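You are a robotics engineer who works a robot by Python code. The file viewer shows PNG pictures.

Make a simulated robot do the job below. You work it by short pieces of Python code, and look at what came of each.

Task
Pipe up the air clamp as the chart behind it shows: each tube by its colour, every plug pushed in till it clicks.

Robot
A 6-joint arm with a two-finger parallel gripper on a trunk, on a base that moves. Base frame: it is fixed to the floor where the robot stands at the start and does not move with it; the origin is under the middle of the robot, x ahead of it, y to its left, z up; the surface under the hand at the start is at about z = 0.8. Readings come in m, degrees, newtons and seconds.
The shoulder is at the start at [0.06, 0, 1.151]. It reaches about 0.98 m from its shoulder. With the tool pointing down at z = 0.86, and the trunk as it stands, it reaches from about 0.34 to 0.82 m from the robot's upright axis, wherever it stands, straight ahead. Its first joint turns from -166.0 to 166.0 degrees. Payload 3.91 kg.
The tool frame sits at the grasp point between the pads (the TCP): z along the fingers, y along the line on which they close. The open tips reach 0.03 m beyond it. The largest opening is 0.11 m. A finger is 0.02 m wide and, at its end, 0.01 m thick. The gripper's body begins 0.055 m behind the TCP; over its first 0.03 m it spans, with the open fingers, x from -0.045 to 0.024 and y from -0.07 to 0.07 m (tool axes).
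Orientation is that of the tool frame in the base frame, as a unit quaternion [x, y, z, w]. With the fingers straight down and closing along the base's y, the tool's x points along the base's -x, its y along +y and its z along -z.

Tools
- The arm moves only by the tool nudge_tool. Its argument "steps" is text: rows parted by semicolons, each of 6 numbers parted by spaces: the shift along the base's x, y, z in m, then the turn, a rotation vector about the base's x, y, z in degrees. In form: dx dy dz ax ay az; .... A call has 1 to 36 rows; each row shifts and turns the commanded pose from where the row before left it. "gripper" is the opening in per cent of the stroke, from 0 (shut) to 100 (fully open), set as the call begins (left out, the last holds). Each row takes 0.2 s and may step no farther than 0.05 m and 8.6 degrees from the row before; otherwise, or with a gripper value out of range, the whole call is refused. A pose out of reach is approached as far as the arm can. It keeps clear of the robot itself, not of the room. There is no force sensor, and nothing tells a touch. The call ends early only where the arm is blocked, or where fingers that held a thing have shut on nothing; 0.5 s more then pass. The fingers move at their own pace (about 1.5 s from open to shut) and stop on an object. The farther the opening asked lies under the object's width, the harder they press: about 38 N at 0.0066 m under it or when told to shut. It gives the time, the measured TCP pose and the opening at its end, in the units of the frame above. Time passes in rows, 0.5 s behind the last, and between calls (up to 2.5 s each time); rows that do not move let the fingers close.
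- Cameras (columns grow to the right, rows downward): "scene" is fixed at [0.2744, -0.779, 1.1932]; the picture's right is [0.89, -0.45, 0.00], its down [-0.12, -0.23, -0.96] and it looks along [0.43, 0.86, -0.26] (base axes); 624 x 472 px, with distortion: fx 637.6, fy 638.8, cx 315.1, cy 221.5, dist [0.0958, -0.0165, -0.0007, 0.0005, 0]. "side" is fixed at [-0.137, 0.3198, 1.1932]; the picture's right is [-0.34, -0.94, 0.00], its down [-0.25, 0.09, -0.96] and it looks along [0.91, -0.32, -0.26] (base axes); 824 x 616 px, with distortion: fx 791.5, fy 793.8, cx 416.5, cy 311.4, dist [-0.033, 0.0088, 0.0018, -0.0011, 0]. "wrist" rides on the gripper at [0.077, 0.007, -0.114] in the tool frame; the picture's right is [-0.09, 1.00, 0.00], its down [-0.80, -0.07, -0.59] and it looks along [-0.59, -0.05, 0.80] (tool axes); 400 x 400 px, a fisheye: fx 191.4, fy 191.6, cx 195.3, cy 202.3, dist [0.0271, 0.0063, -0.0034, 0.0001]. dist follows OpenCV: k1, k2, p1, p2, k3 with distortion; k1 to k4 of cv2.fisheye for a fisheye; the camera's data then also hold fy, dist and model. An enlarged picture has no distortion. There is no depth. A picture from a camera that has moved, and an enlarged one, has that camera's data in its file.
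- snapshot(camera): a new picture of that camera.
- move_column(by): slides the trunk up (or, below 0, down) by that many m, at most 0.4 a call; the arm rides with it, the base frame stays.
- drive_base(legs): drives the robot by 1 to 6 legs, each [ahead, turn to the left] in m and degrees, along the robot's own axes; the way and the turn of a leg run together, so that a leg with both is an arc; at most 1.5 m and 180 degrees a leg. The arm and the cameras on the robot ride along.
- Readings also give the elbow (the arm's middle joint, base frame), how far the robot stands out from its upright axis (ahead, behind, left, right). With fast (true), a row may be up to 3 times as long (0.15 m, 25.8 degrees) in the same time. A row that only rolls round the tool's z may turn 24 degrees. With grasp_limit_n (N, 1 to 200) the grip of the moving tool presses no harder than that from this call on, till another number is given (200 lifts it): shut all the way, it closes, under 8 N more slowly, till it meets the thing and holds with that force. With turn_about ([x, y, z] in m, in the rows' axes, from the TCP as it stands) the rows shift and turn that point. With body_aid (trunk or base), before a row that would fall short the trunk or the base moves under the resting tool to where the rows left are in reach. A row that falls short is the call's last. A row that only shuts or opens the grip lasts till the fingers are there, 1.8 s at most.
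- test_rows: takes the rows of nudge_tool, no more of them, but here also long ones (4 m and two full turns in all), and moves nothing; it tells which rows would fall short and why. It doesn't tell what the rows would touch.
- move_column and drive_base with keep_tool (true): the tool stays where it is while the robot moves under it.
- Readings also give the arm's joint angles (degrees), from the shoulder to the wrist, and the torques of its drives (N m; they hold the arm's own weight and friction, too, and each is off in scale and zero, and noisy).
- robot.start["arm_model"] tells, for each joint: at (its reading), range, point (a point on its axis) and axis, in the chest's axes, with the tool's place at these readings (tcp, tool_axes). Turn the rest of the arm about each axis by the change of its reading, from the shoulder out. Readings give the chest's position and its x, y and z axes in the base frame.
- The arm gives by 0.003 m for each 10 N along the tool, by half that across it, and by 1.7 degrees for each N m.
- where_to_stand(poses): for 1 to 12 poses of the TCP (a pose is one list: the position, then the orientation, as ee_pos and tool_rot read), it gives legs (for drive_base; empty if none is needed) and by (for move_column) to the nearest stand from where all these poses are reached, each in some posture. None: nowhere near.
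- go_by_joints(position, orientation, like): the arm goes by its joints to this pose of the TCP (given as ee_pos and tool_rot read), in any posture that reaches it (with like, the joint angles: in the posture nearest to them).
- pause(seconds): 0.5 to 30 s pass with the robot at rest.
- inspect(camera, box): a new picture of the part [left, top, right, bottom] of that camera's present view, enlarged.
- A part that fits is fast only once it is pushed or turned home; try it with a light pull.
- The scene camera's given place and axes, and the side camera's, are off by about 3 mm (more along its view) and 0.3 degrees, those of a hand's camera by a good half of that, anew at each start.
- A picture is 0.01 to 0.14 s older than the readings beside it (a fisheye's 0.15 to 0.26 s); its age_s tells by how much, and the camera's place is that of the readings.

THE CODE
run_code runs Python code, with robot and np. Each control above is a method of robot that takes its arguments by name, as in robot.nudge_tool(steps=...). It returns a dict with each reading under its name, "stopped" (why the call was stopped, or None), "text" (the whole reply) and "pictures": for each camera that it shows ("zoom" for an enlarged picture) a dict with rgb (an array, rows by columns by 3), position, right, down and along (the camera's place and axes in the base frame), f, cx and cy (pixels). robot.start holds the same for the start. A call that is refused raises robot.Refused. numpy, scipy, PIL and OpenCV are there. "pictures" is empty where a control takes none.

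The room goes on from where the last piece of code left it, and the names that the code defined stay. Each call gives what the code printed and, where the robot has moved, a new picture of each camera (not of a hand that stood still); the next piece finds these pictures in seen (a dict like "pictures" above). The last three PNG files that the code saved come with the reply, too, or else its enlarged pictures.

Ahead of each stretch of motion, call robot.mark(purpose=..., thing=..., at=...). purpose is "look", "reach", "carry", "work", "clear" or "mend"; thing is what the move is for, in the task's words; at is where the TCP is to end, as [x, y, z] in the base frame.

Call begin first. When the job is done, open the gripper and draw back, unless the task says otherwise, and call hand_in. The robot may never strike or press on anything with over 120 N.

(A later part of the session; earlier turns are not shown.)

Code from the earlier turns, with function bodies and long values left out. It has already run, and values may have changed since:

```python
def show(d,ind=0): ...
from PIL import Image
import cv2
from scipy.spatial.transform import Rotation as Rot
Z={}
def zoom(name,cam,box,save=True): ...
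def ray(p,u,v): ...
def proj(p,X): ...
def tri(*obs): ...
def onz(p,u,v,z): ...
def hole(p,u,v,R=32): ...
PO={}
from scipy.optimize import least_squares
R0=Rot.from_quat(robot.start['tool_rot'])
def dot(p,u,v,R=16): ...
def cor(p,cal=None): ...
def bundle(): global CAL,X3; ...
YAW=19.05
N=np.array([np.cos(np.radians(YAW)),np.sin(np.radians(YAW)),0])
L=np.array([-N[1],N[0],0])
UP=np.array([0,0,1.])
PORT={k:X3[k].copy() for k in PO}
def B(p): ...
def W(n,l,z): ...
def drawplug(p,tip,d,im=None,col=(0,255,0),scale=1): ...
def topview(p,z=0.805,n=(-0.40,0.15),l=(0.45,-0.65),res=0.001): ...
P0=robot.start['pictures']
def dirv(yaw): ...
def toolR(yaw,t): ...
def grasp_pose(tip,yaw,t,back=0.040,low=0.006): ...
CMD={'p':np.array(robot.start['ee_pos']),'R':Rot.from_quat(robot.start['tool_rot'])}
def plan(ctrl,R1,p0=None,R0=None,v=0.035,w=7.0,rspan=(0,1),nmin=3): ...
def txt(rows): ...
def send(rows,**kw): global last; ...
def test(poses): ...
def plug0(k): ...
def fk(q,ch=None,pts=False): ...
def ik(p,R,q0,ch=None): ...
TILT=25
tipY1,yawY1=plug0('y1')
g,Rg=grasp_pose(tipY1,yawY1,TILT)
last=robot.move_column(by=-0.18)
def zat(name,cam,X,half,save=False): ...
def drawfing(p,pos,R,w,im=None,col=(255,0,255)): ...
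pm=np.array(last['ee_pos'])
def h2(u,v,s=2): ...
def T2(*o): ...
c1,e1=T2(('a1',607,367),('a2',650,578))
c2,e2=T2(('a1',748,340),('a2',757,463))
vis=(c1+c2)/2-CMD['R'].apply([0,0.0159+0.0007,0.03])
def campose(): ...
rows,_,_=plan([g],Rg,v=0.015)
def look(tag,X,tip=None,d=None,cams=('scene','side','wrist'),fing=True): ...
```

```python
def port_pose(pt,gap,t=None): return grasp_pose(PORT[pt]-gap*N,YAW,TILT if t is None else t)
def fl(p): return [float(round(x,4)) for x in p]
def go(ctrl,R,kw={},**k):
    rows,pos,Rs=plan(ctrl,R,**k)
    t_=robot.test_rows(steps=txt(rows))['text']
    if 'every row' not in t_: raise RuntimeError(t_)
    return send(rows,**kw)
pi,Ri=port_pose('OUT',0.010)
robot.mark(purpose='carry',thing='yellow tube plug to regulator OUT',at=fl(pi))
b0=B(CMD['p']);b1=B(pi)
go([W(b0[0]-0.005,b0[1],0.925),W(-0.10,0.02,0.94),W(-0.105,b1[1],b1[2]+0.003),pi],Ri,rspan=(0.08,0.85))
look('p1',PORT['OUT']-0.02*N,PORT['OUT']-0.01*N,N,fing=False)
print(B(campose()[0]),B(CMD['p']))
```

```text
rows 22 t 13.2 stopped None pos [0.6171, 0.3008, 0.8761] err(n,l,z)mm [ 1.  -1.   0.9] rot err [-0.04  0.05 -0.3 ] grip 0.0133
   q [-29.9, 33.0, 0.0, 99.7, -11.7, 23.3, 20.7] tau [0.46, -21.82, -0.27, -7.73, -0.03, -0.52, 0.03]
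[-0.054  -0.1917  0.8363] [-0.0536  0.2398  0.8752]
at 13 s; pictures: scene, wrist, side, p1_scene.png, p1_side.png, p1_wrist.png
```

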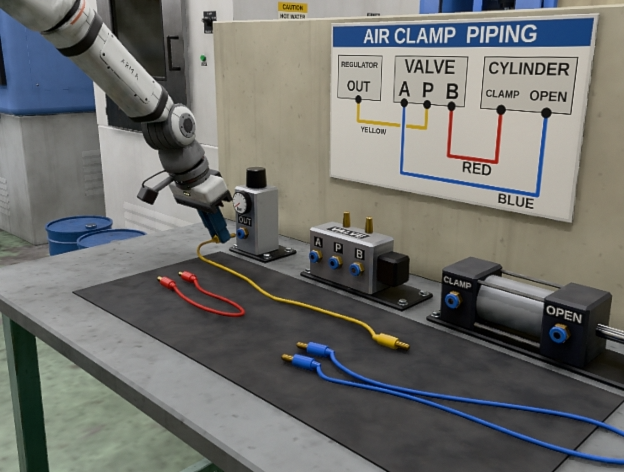

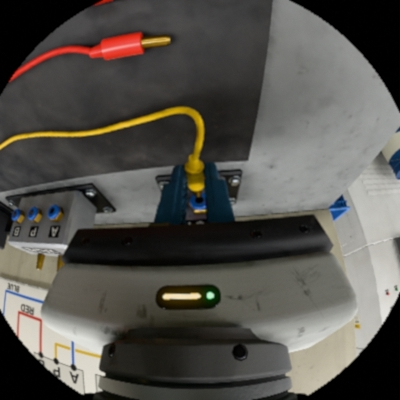

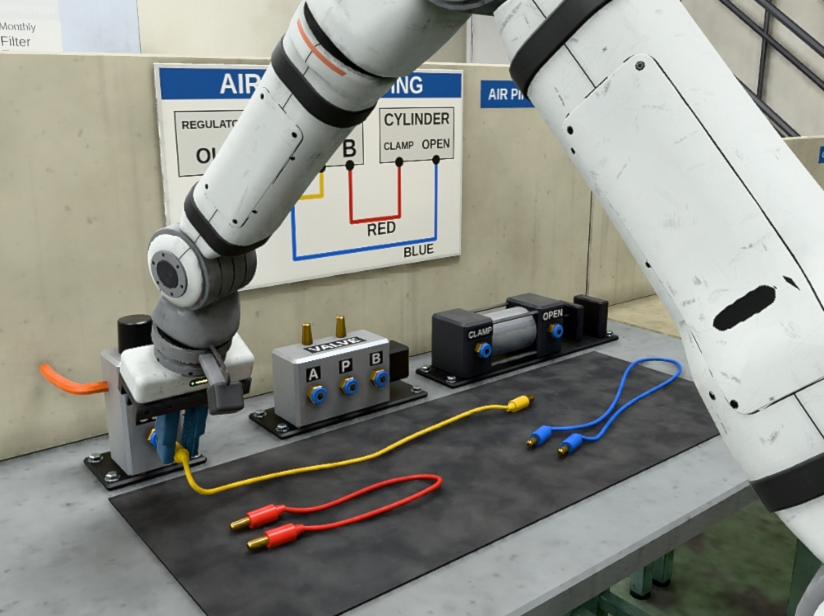

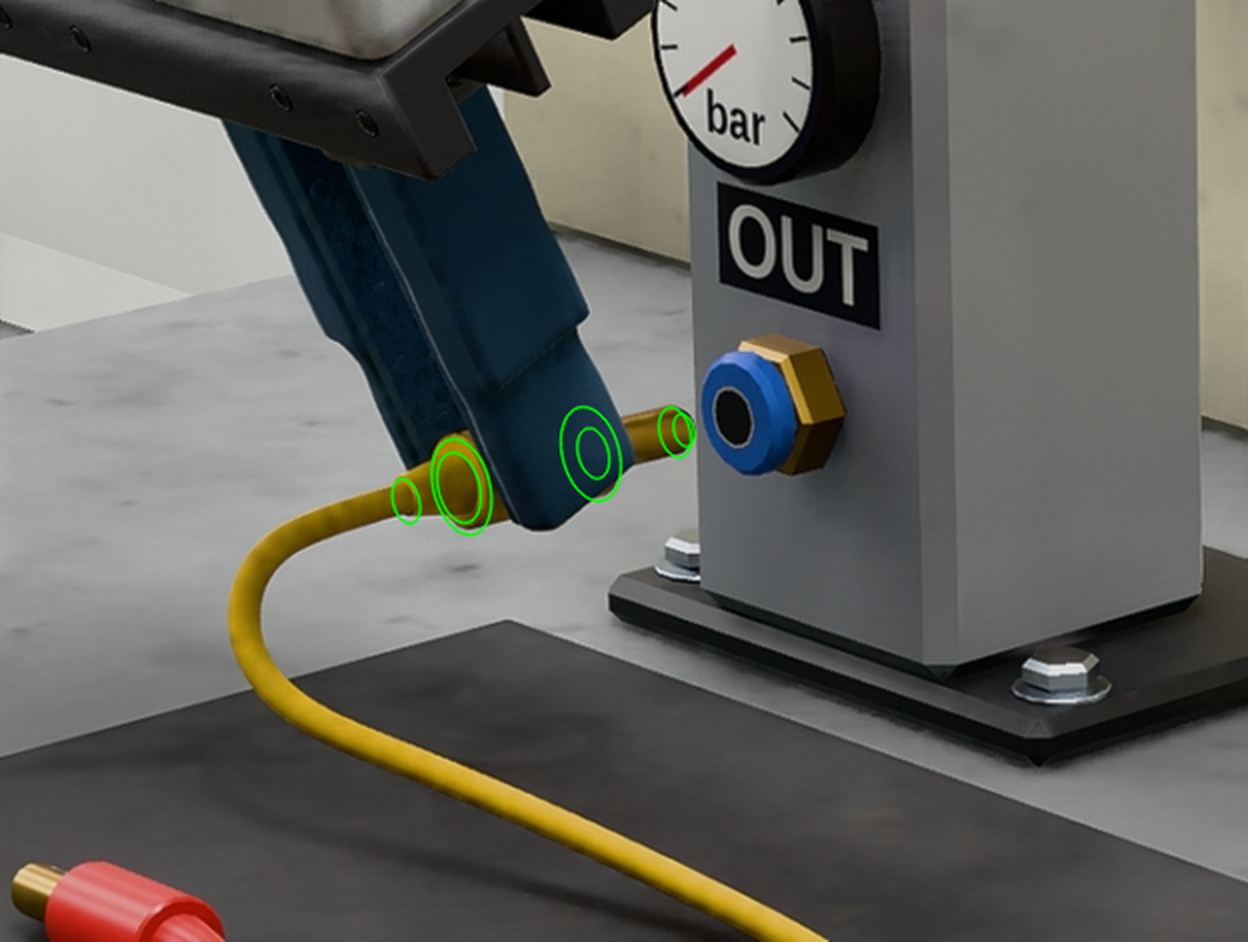

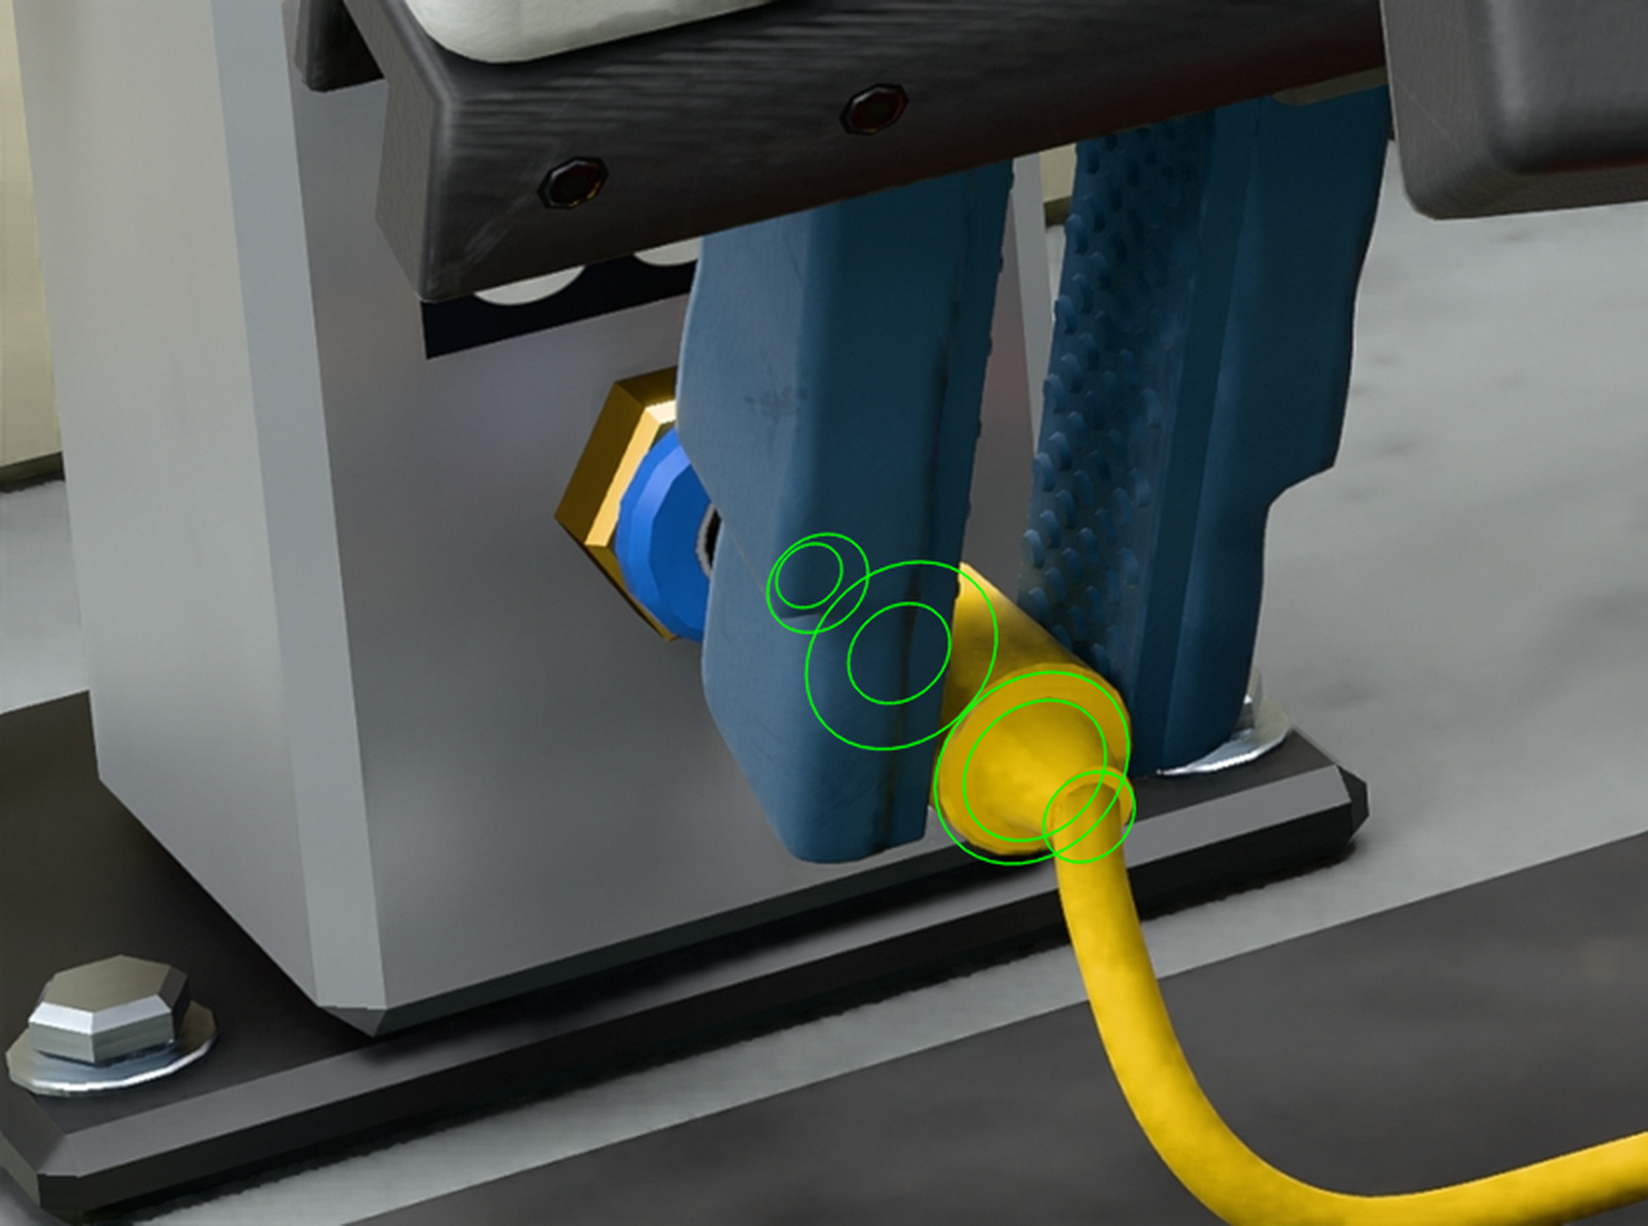

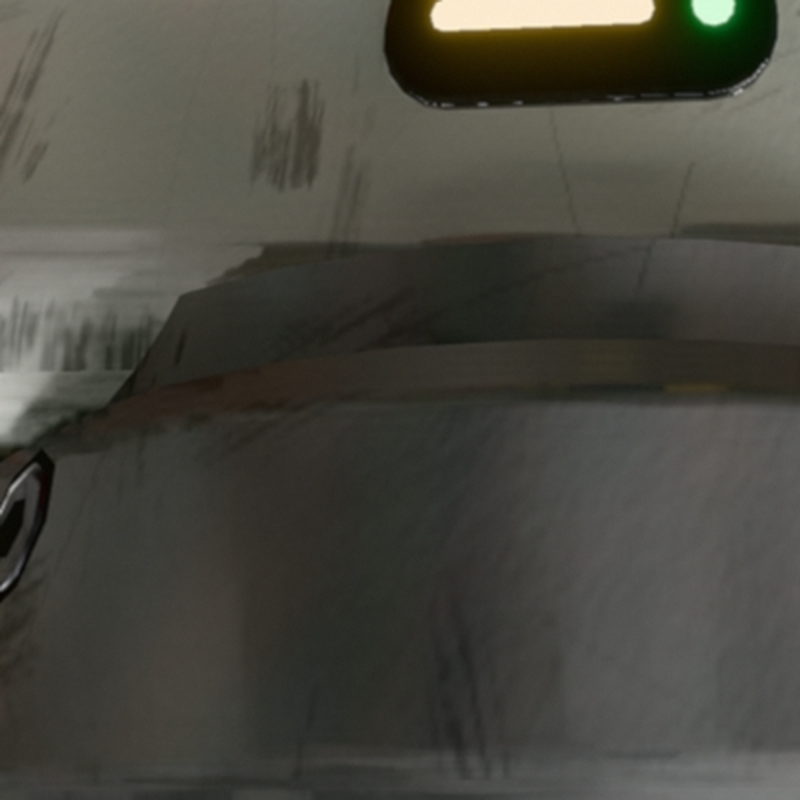

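```python
def wz(name,box=(164,152,231,219),s=3):
    p=robot.inspect(camera='wrist',box=list(box))['pictures']['zoom'];p['cam']='wrist';p['Rt']=CMD['R'].as_matrix();Z[name]=p
    Image.fromarray(p['rgb']).resize((400*s,400*s),Image.LANCZOS).save(name+'.png');return p
p=wz('w1')
zoom('cl1','scene',[165,155,285,245]);Z['cl1']['cam']='scene'
im=np.ascontiguousarray(Z['cl1']['rgb'].copy())
for dn,col in((0,(0,255,0)),(0.03,(255,0,0))):
    X=CMD['p']+dn*N+CMD['R'].apply([[-0.045,0.02,-0.055],[-0.045,-0.02,-0.055],[-0.045,-0.02,-0.085]])
    cv2.polylines(im,[np.round(proj(cor(Z['cl1']),X)*16).astype(np.int32)],False,col,1,cv2.LINE_AA,4);print(B(X[0]))
Image.fromarray(im).resize((1248,942),Image.LANCZOS).save('cl1.png')
```

```text
cl1 (471, 624, 3) 3334.5 781.3 347.5 None None
[-0.036   0.2598  0.944 ]
[-0.006   0.2598  0.944 ]
at 13 s; pictures: w1.png, cl1.png
```

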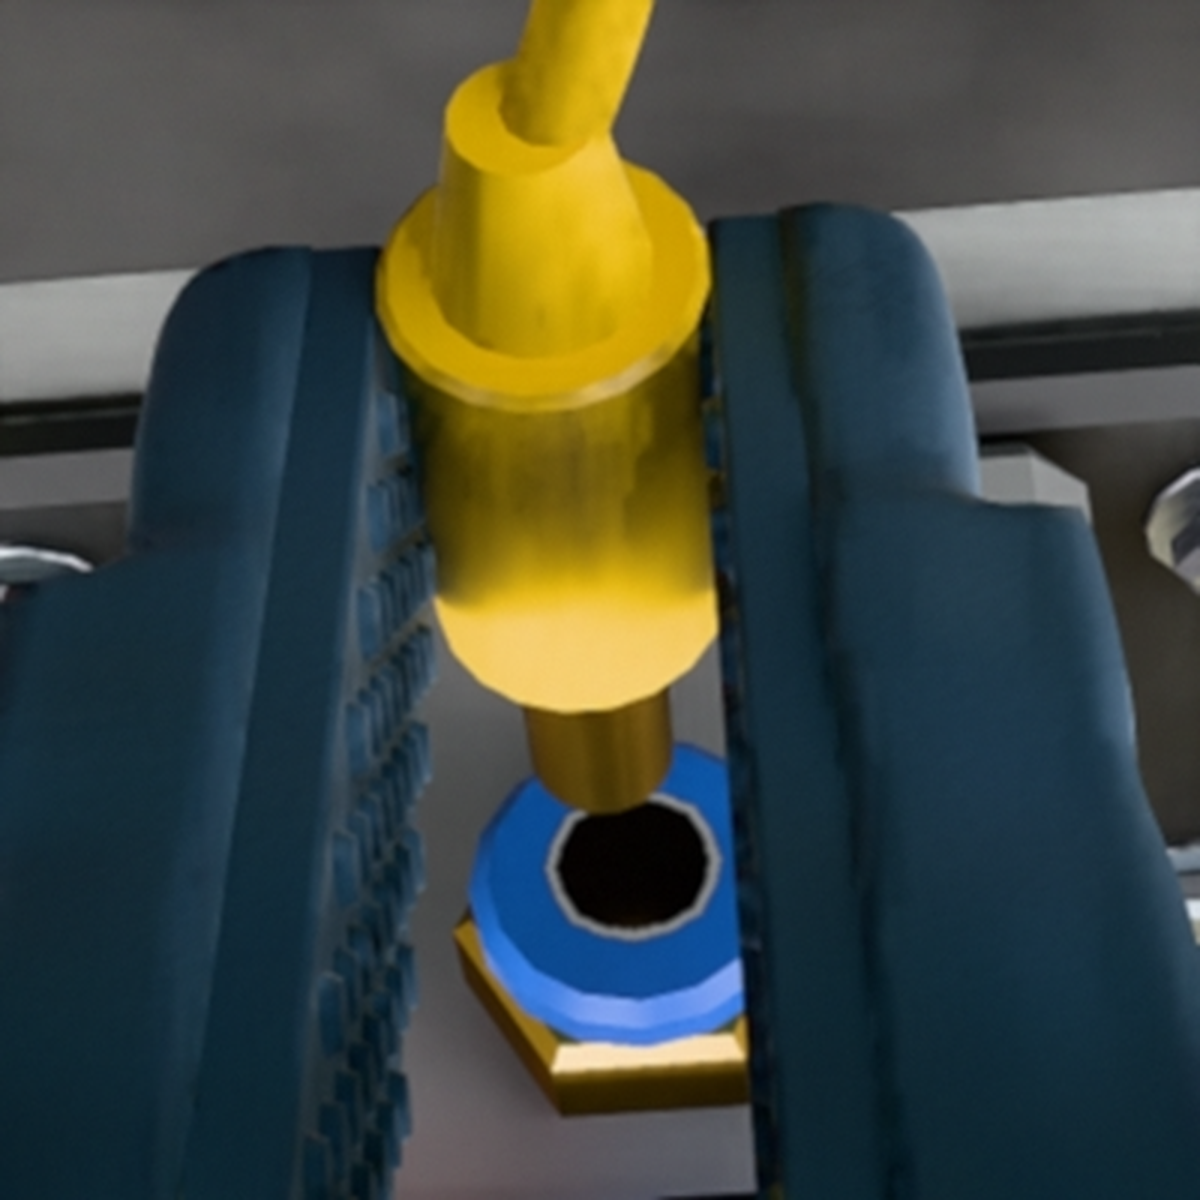

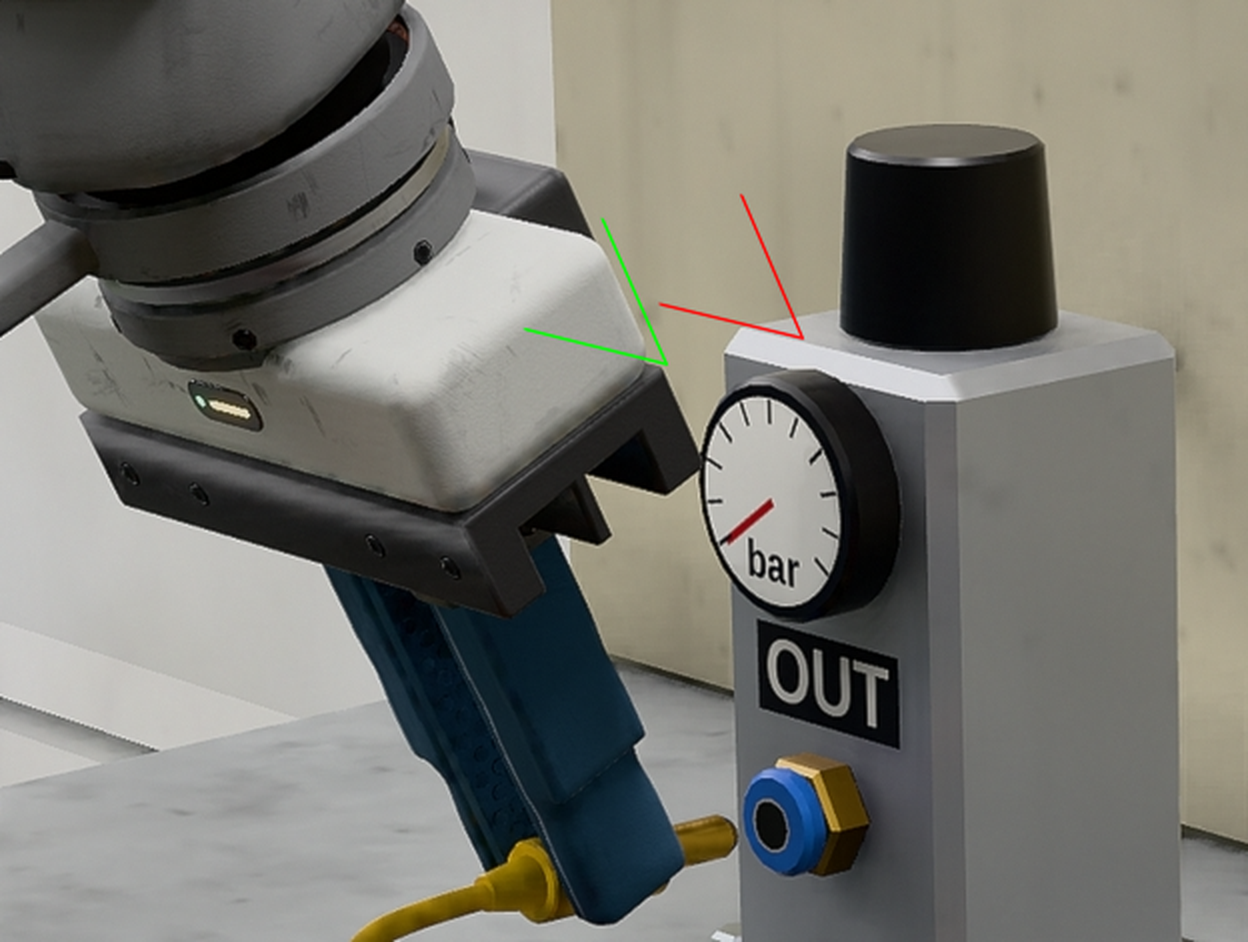

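```python
for k in PO:
    X,e=tri(*[(cor(p),u,v) for p,u,v in PO[k]]);print(k,np.round((B(X)-B(PORT[k]))*1000,2),np.round(np.array(e)*1000,2))
A0=np.stack([R0.inv().apply(P0['wrist'][k]) for k in('right','down','along')],1)
def wtool(p,c=None):
    c=WC if c is None else c
    A=Rot.from_rotvec(c[3:]).as_matrix()@A0
    return dict(position=np.array([0.077,0.007,-0.114])+c[:3],right=A[:,0],down=A[:,1],along=A[:,2],f=p['f'],cx=p['cx'],cy=p['cy'])
gp,gR=grasp_pose(np.zeros(3),0,TILT);tipT=gR.inv().apply(-gp);dT=gR.inv().apply([1,0,0]);print(tipT,dT)
wobs=[(tipT-0.054*dT,(528,118)),(tipT-0.0437*dT,(543,280)),(tipT-0.0018*dT,(599,752)),
      (np.array([0.0098,-0.0078,0.0297]),(380,247)),(np.array([0.0098,0.0078,0.0297]),(712,219))]
def rs(c): return np.r_[np.concatenate([(proj(wtool(Z['w1'],c),X)-h2(*uv,3))/np.array([0.7,2.5]) for X,uv in wobs]),c[:3]/0.0017,c[3:]/np.radians(0.17)]
s=least_squares(rs,np.zeros(6),x_scale=0.001);WC=s.x;print(WC[:3]*1000,np.degrees(WC[3:]),s.fun)
def wport(name,uv,gap):
    o,d=ray(wtool(Z[name]),*uv);X=o+d*((tipT+gap*dT-o)@dT)/(d@dT)
    return gR.apply(X-tipT)*1000
print(wport('w1',h2(634,866,3),0.010),wport('w1',h2(634,866,3),0.009))
# plug rear in the fixed cameras
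X,e=T2(('p1_scene',459,480),('p1_side',1030,759));print(B(X)-B(PORT['OUT']),e)
```

```text
OUT [0.02 0.02 0.04] [0.02 0.02]
A [0.06 0.01 0.01] [0.01 0.01]
P [ 0.08 -0.   -0.02] [0. 0.]
B [ 0.08  0.   -0.01] [0.01 0.01]
CLAMP [ 0.08 -0.01 -0.01] [0.04 0.04]
OPEN [ 0.09 -0.02 -0.01] [0.02 0.02]
[-0.0288  0.      0.0415] [-0.9063  0.      0.4226]
[-0.1338 -1.0907 -0.4573] [-0.1234 -0.0296 -0.2911] [-1.5518  0.3499  0.3307 -0.5035  1.3771  0.2677  0.3244 -0.177  -0.137   0.1441 -0.0787 -0.6416 -0.269  -0.7257 -0.1742 -1.7122]
[10.      1.1304  0.7257] [9.     1.1583 1.2846]
[-0.0537  0.0002  0.001 ] [0.00010204552420130698, 0.0001020455242014555]
at 13 s; pictures: none, as the robot has not moved
```

```python
def crop(p,im,X,hw,hh,s):
    u,v=np.round(proj(cor(p),X)).astype(int)
    return Image.fromarray(im).crop((u-hw,v-hh,u+hw,v+hh)).resize((2*hw*s,2*hh*s),Image.LANCZOS),(u-hw,v-hh)
def big(p,X,hw,hh,s):
    im,(u0,v0)=crop(p,p['rgb'],X,hw,hh,s)
    q=dict(p);q['rgb']=np.array(im);q['f']=p['f']*s;q['cx']=(p['cx']-u0+.5)*s-.5;q['cy']=(p['cy']-v0+.5)*s-.5;return q
def look2(tag,tip,d,new=True):
    X=tip-0.022*d
    for c,h,hw,hh,s in(('scene',52,150,80,4),('side',68,170,125,3)):
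        n=tag+'_'+c
        if new: Z[n+'B']=big(zat(n,c,X,h),X,hw,hh,s)
        Image.fromarray(drawplug(Z[n+'B'],tip,d)).save(n+'.png')
look2('p1b',PORT['OUT']-0.01*N,N)
print(B(campose()[0]),B(CMD['p']),np.degrees((campose()[1]*CMD['R'].inv()).as_rotvec()))
```

```text
[-0.0536  0.2378  0.877 ] [-0.0536  0.2398  0.8752] [-0.0308  0.0358 -0.1419]
at 13 s; pictures: p1b_scene.png, p1b_side.png
```

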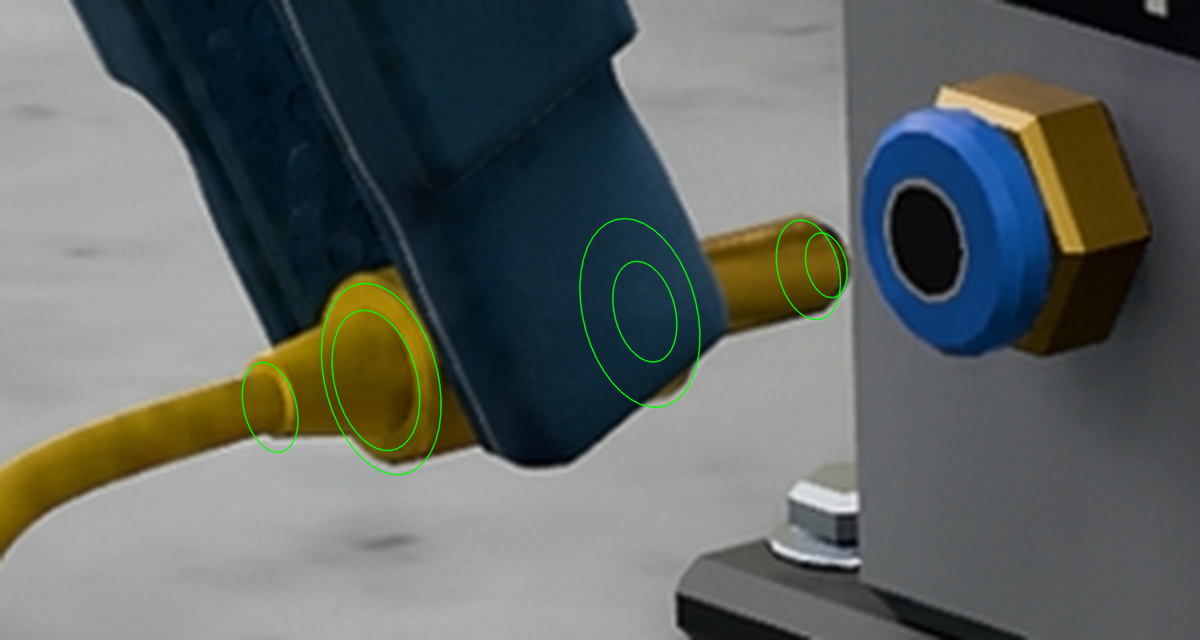

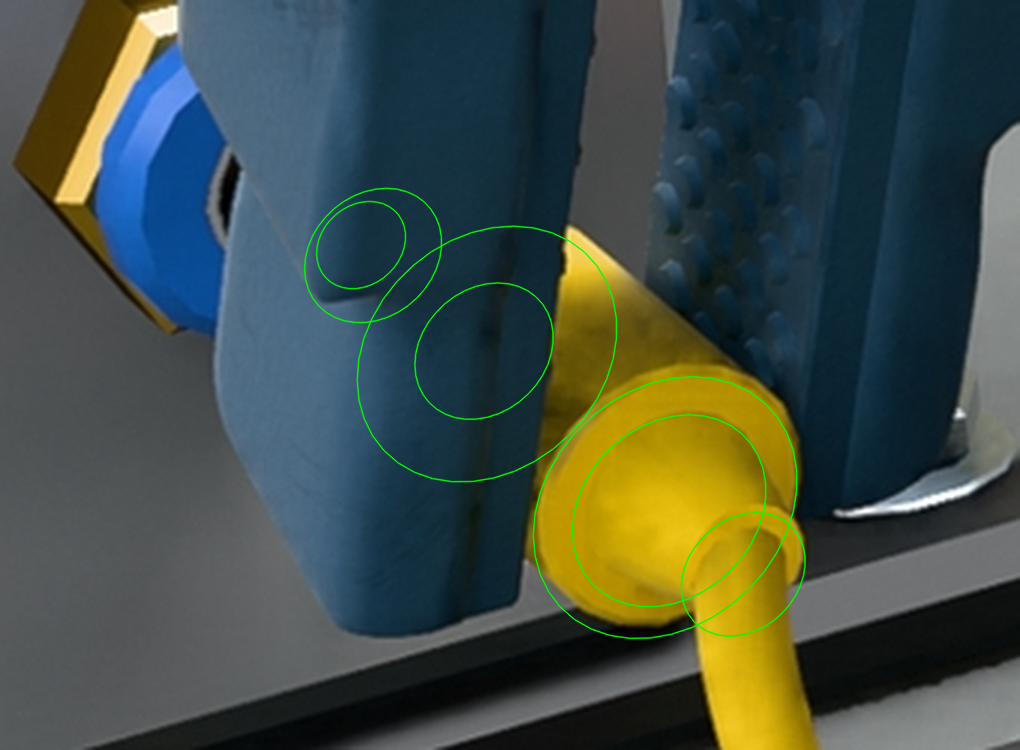

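```python
def tipnow(): return CMD['p']+CMD['R'].apply(tipT)
def insert(dl,dz,dist,dyaw=0,dpitch=0):
    R1=Rot.from_rotvec(np.radians(dyaw)*UP+np.radians(dpitch)*L)*CMD['R']
    p1=tipnow()+dl*L+dz*UP-R1.apply(tipT)
    c=np.r_[p1-CMD['p'],np.degrees((R1*CMD['R'].inv()).as_rotvec())]
    n=int(np.ceil((dist-0.005)/0.004))
    rows=[np.r_[0.002*N,0,0,0]+c*0.6,np.r_[0.003*N,0,0,0]+c*0.4]+[np.r_[(dist-0.005)/n*N,0,0,0]]*n
    return send(np.array(rows))
def force(a,b):
    q=np.array(b['joint angles']);idx=[0,1,3,4,5,6];J=[]
    def tp(q): p,R=fk(q);return p+R.apply(tipT)
    for i in idx:
        dq=np.zeros(7);dq[i]=0.01;J.append((tp(q+dq)-tp(q))/np.radians(0.01))
    dt=(np.array(b['joint torques'])-np.array(a['joint torques']))[idx]
    F=np.linalg.lstsq(np.array(J),dt,rcond=None)[0];return np.round([F@N,F@L,F[2]],1)
free=last
robot.mark(purpose='work',thing='push the yellow plug into OUT till it clicks',at=fl(CMD['p']+0.028*N))
insert(0.0010,-0.0006,0.030,dyaw=0.7)
print(force(free,last))
look2('i1',PORT['OUT']+0.018*N,N);wz('w1i',s=2);
```

```text
rows 9 t 15.4 stopped None pos [0.6398, 0.3092, 0.8761] err(n,l,z)mm [-4.8 -0.9  1.5] rot err [-0.37  0.67  0.01] grip 0.0133
   q [-29.3, 36.3, 0.0, 93.7, -9.2, 26.5, 17.0] tau [0.89, -22.9, -0.55, -12.92, -0.13, -2.92, -0.11]
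[12.7  1.3 -0.6]
at 15 s; pictures: scene, wrist, side, i1_scene.png, i1_side.png, w1i.png
```

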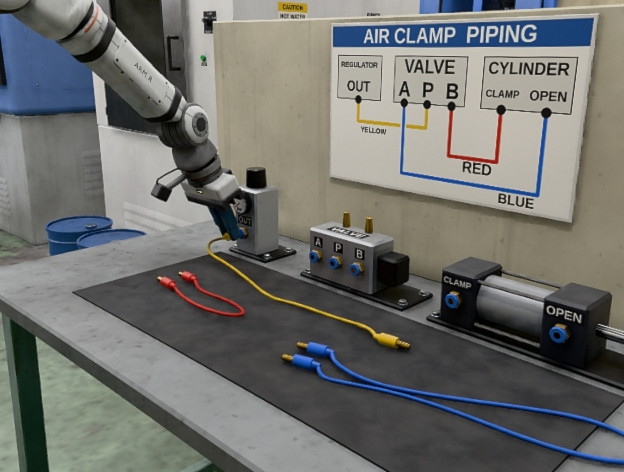

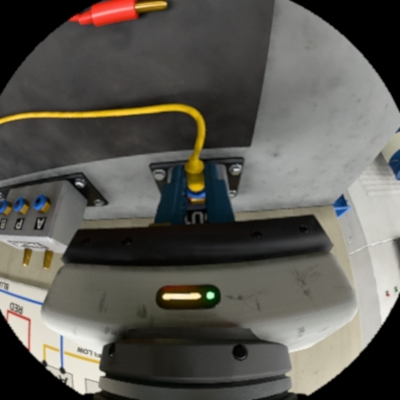

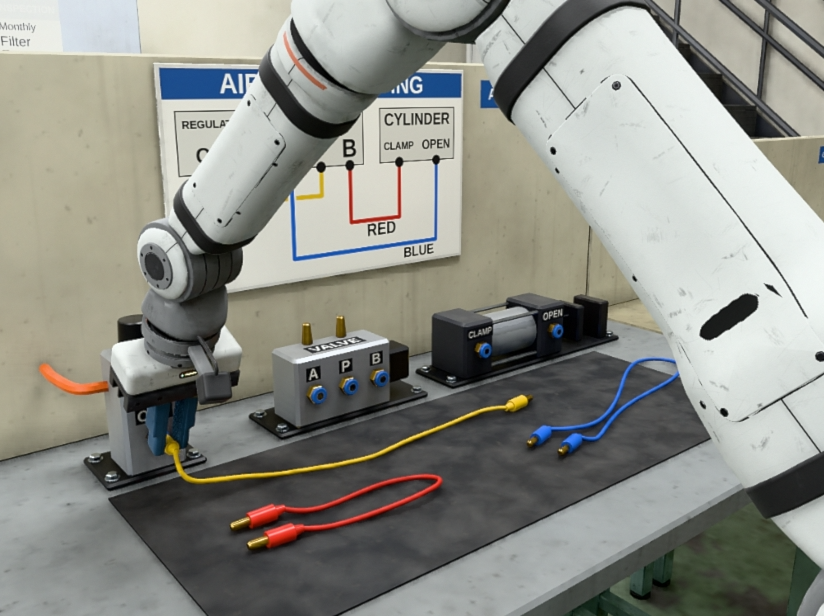

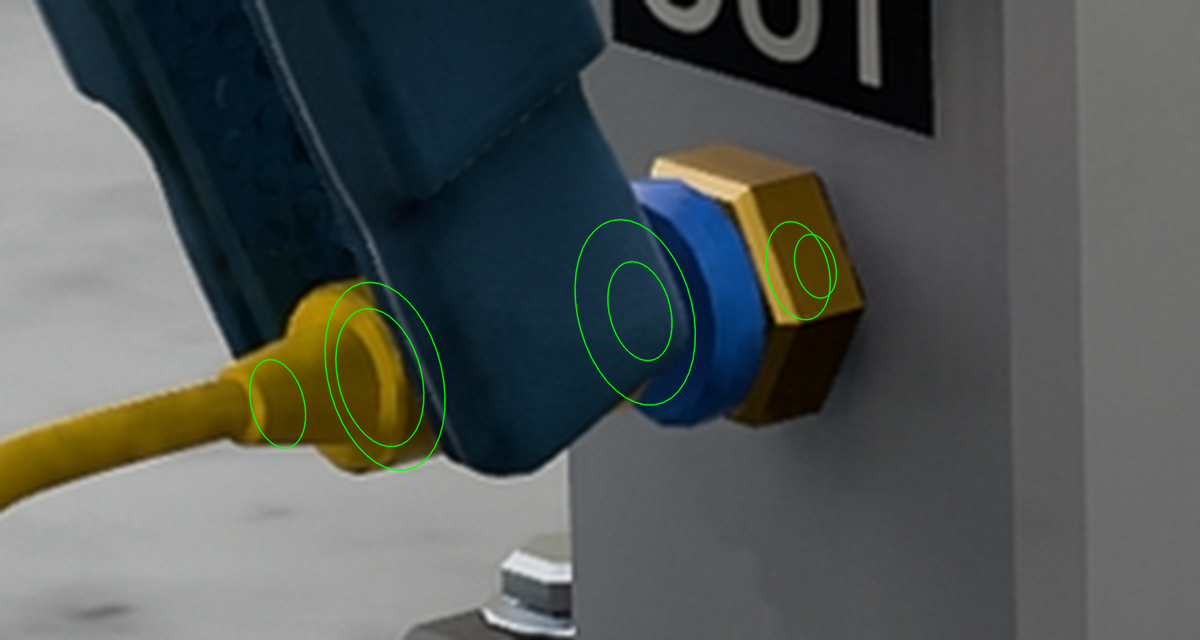

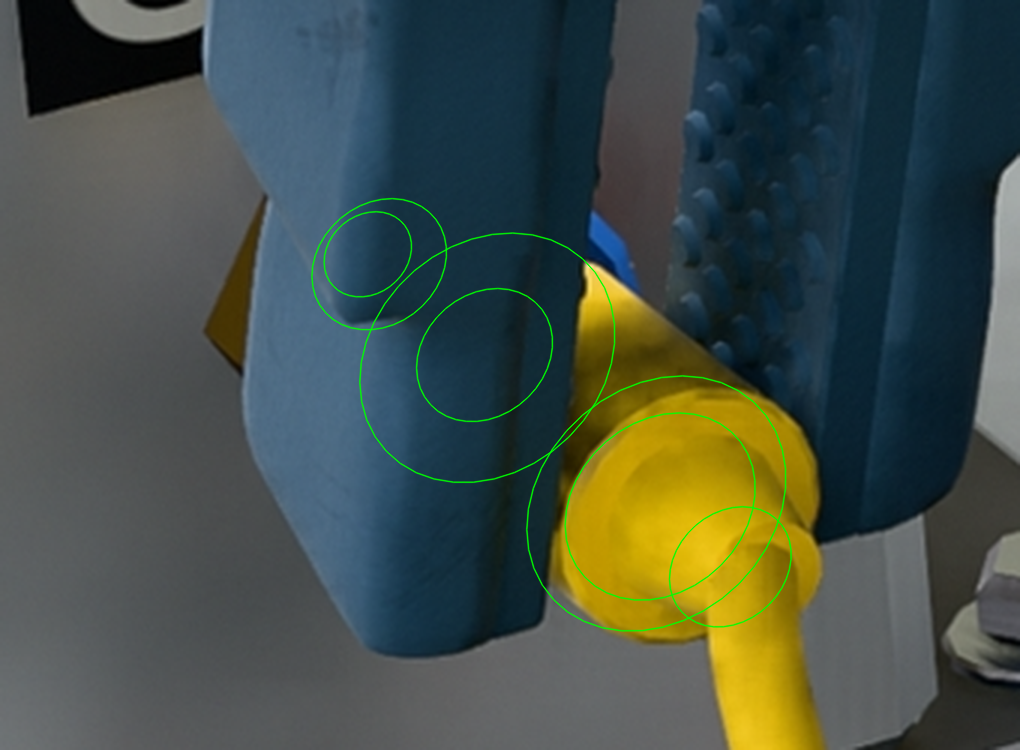

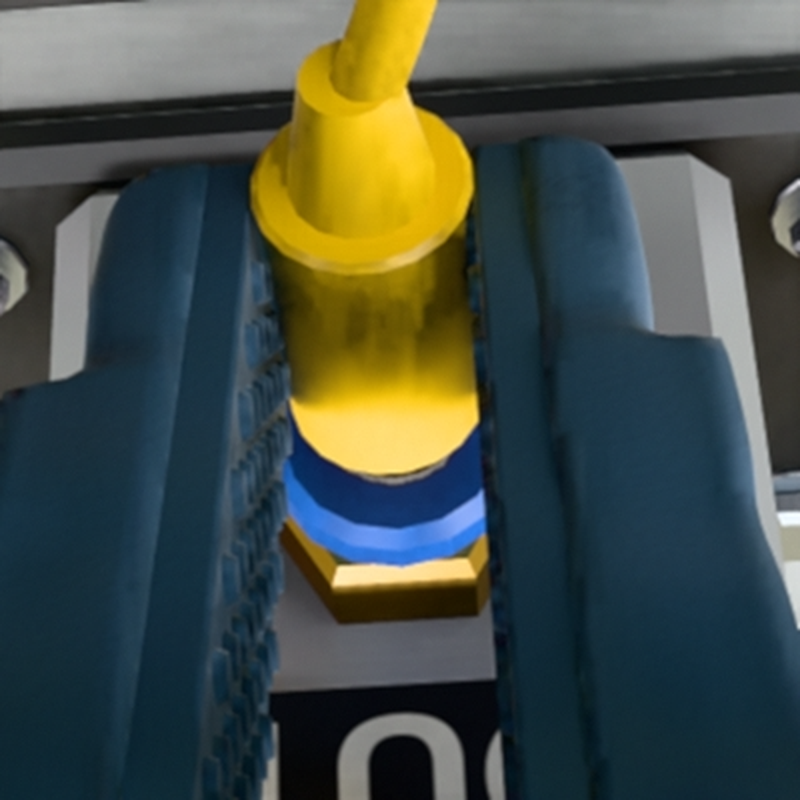

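```python
send(np.array([np.r_[0.002*N,0,0,0]]*2))
print(force(free,last))
look2('i1b',PORT['OUT']+0.018*N,N);wz('w1j',s=2);
```

```text
rows 2 t 15.9 stopped None pos [0.6433, 0.3091, 0.8756] err(n,l,z)mm [-5.5 -2.1  1. ] rot err [-0.33  0.57 -0.1 ] grip 0.0133
   q [-29.2, 36.8, 0.0, 92.9, -9.1, 26.7, 16.9] tau [1.23, -22.78, -0.36, -12.95, -0.07, -2.91, -0.14]
[13.   0.8 -0.8]
at 16 s; pictures: scene, wrist, side, i1b_scene.png, i1b_side.png, w1j.png
```

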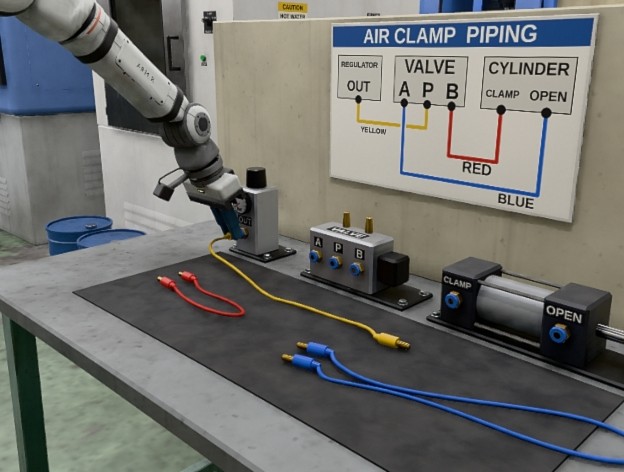

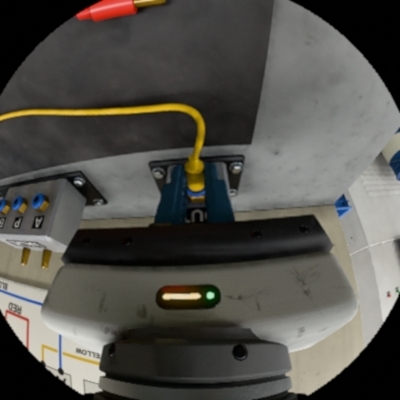

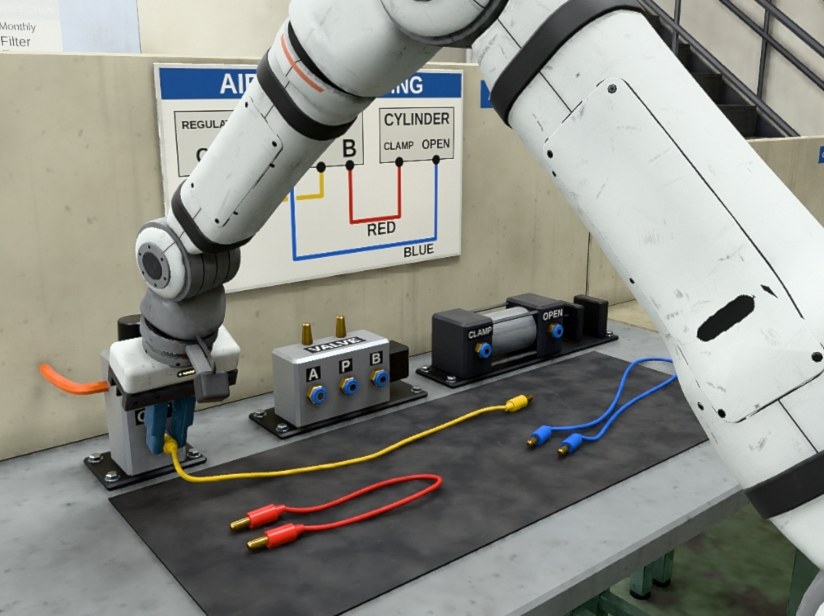

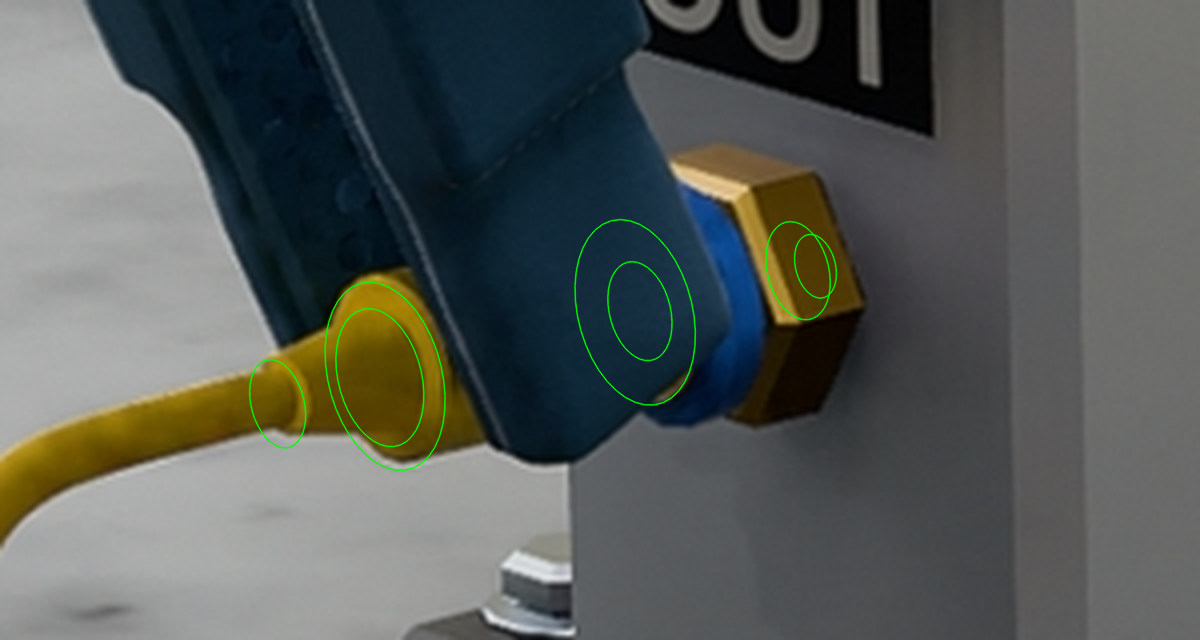

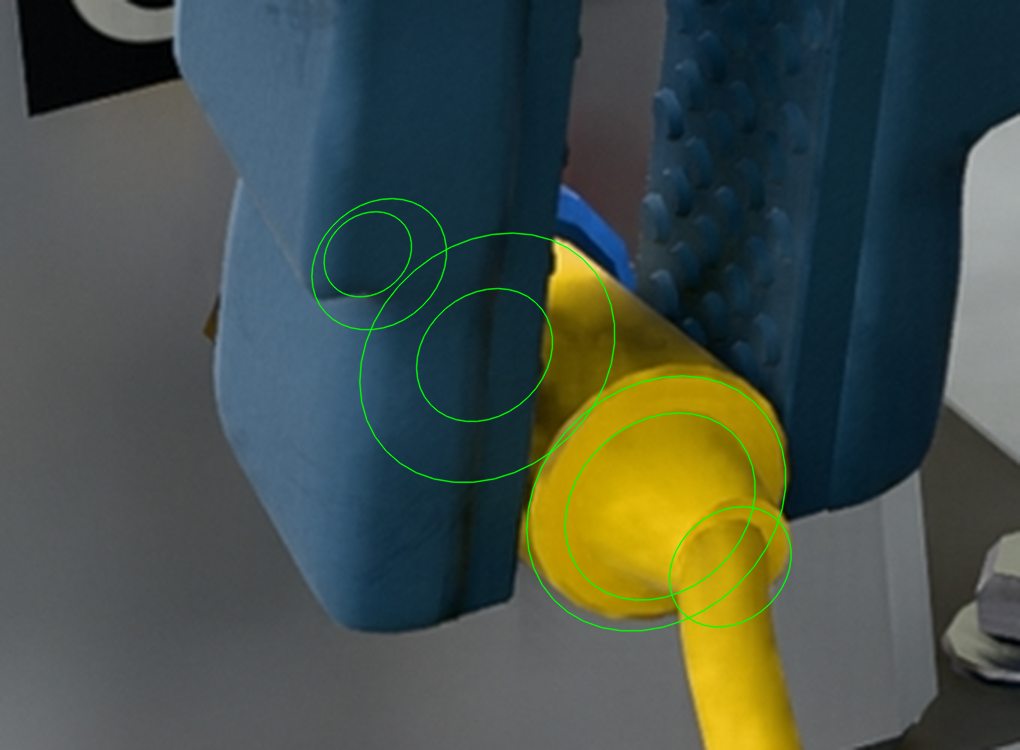

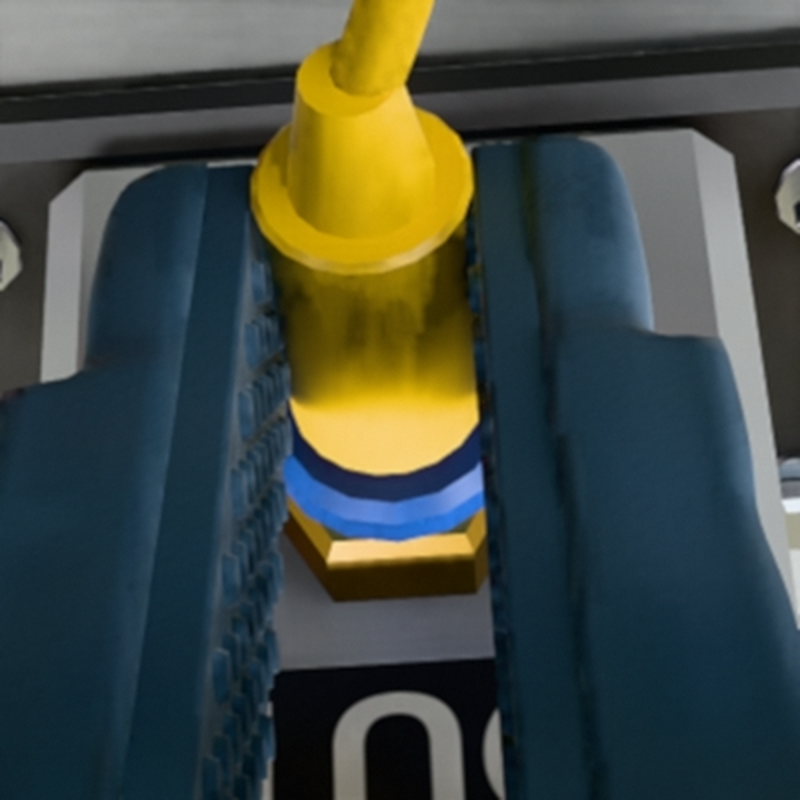

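```python
send(np.array([np.r_[0.002*N,0,0,0]]));print(force(free,last));a=wz('w1k',s=2)
robot.mark(purpose='work',thing='light pull on the yellow plug in OUT',at=fl(CMD['p']-0.008*N))
send(np.array([np.r_[-0.004*N,0,0,0]]*3));print(force(free,last))
look2('i1c',PORT['OUT']+0.018*N,N);b=wz('w1l',s=2)
Image.fromarray(np.hstack([a['rgb'],b['rgb']])).resize((1600,800),Image.LANCZOS).save('w1l.png')
```

```text
rows 1 t 16.4 stopped None pos [0.6435, 0.3091, 0.8758] err(n,l,z)mm [-7.3 -2.2  1.2] rot err [-0.48  0.79 -0.13] grip 0.0133
   q [-29.2, 36.9, 0.0, 92.5, -8.8, 27.2, 16.6] tau [3.05, -23.82, -0.19, -15.02, -0.45, -3.86, -0.11]
[17.7 -1.1 -0.1]
rows 3 t 17.3 stopped None pos [0.642, 0.3102, 0.8759] err(n,l,z)mm [ 3.6 -0.7  1.3] rot err [ 0.18 -0.42 -0.03] grip 0.0133
   q [-29.3, 36.0, 0.0, 94.3, -10.0, 24.8, 17.8] tau [-0.55, -22.01, -0.27, -4.55, 0.38, 1.3, -0.14]
[-9.9  0.   1.9]
at 17 s; pictures: scene, wrist, side, i1c_scene.png, i1c_side.png, w1l.png
```

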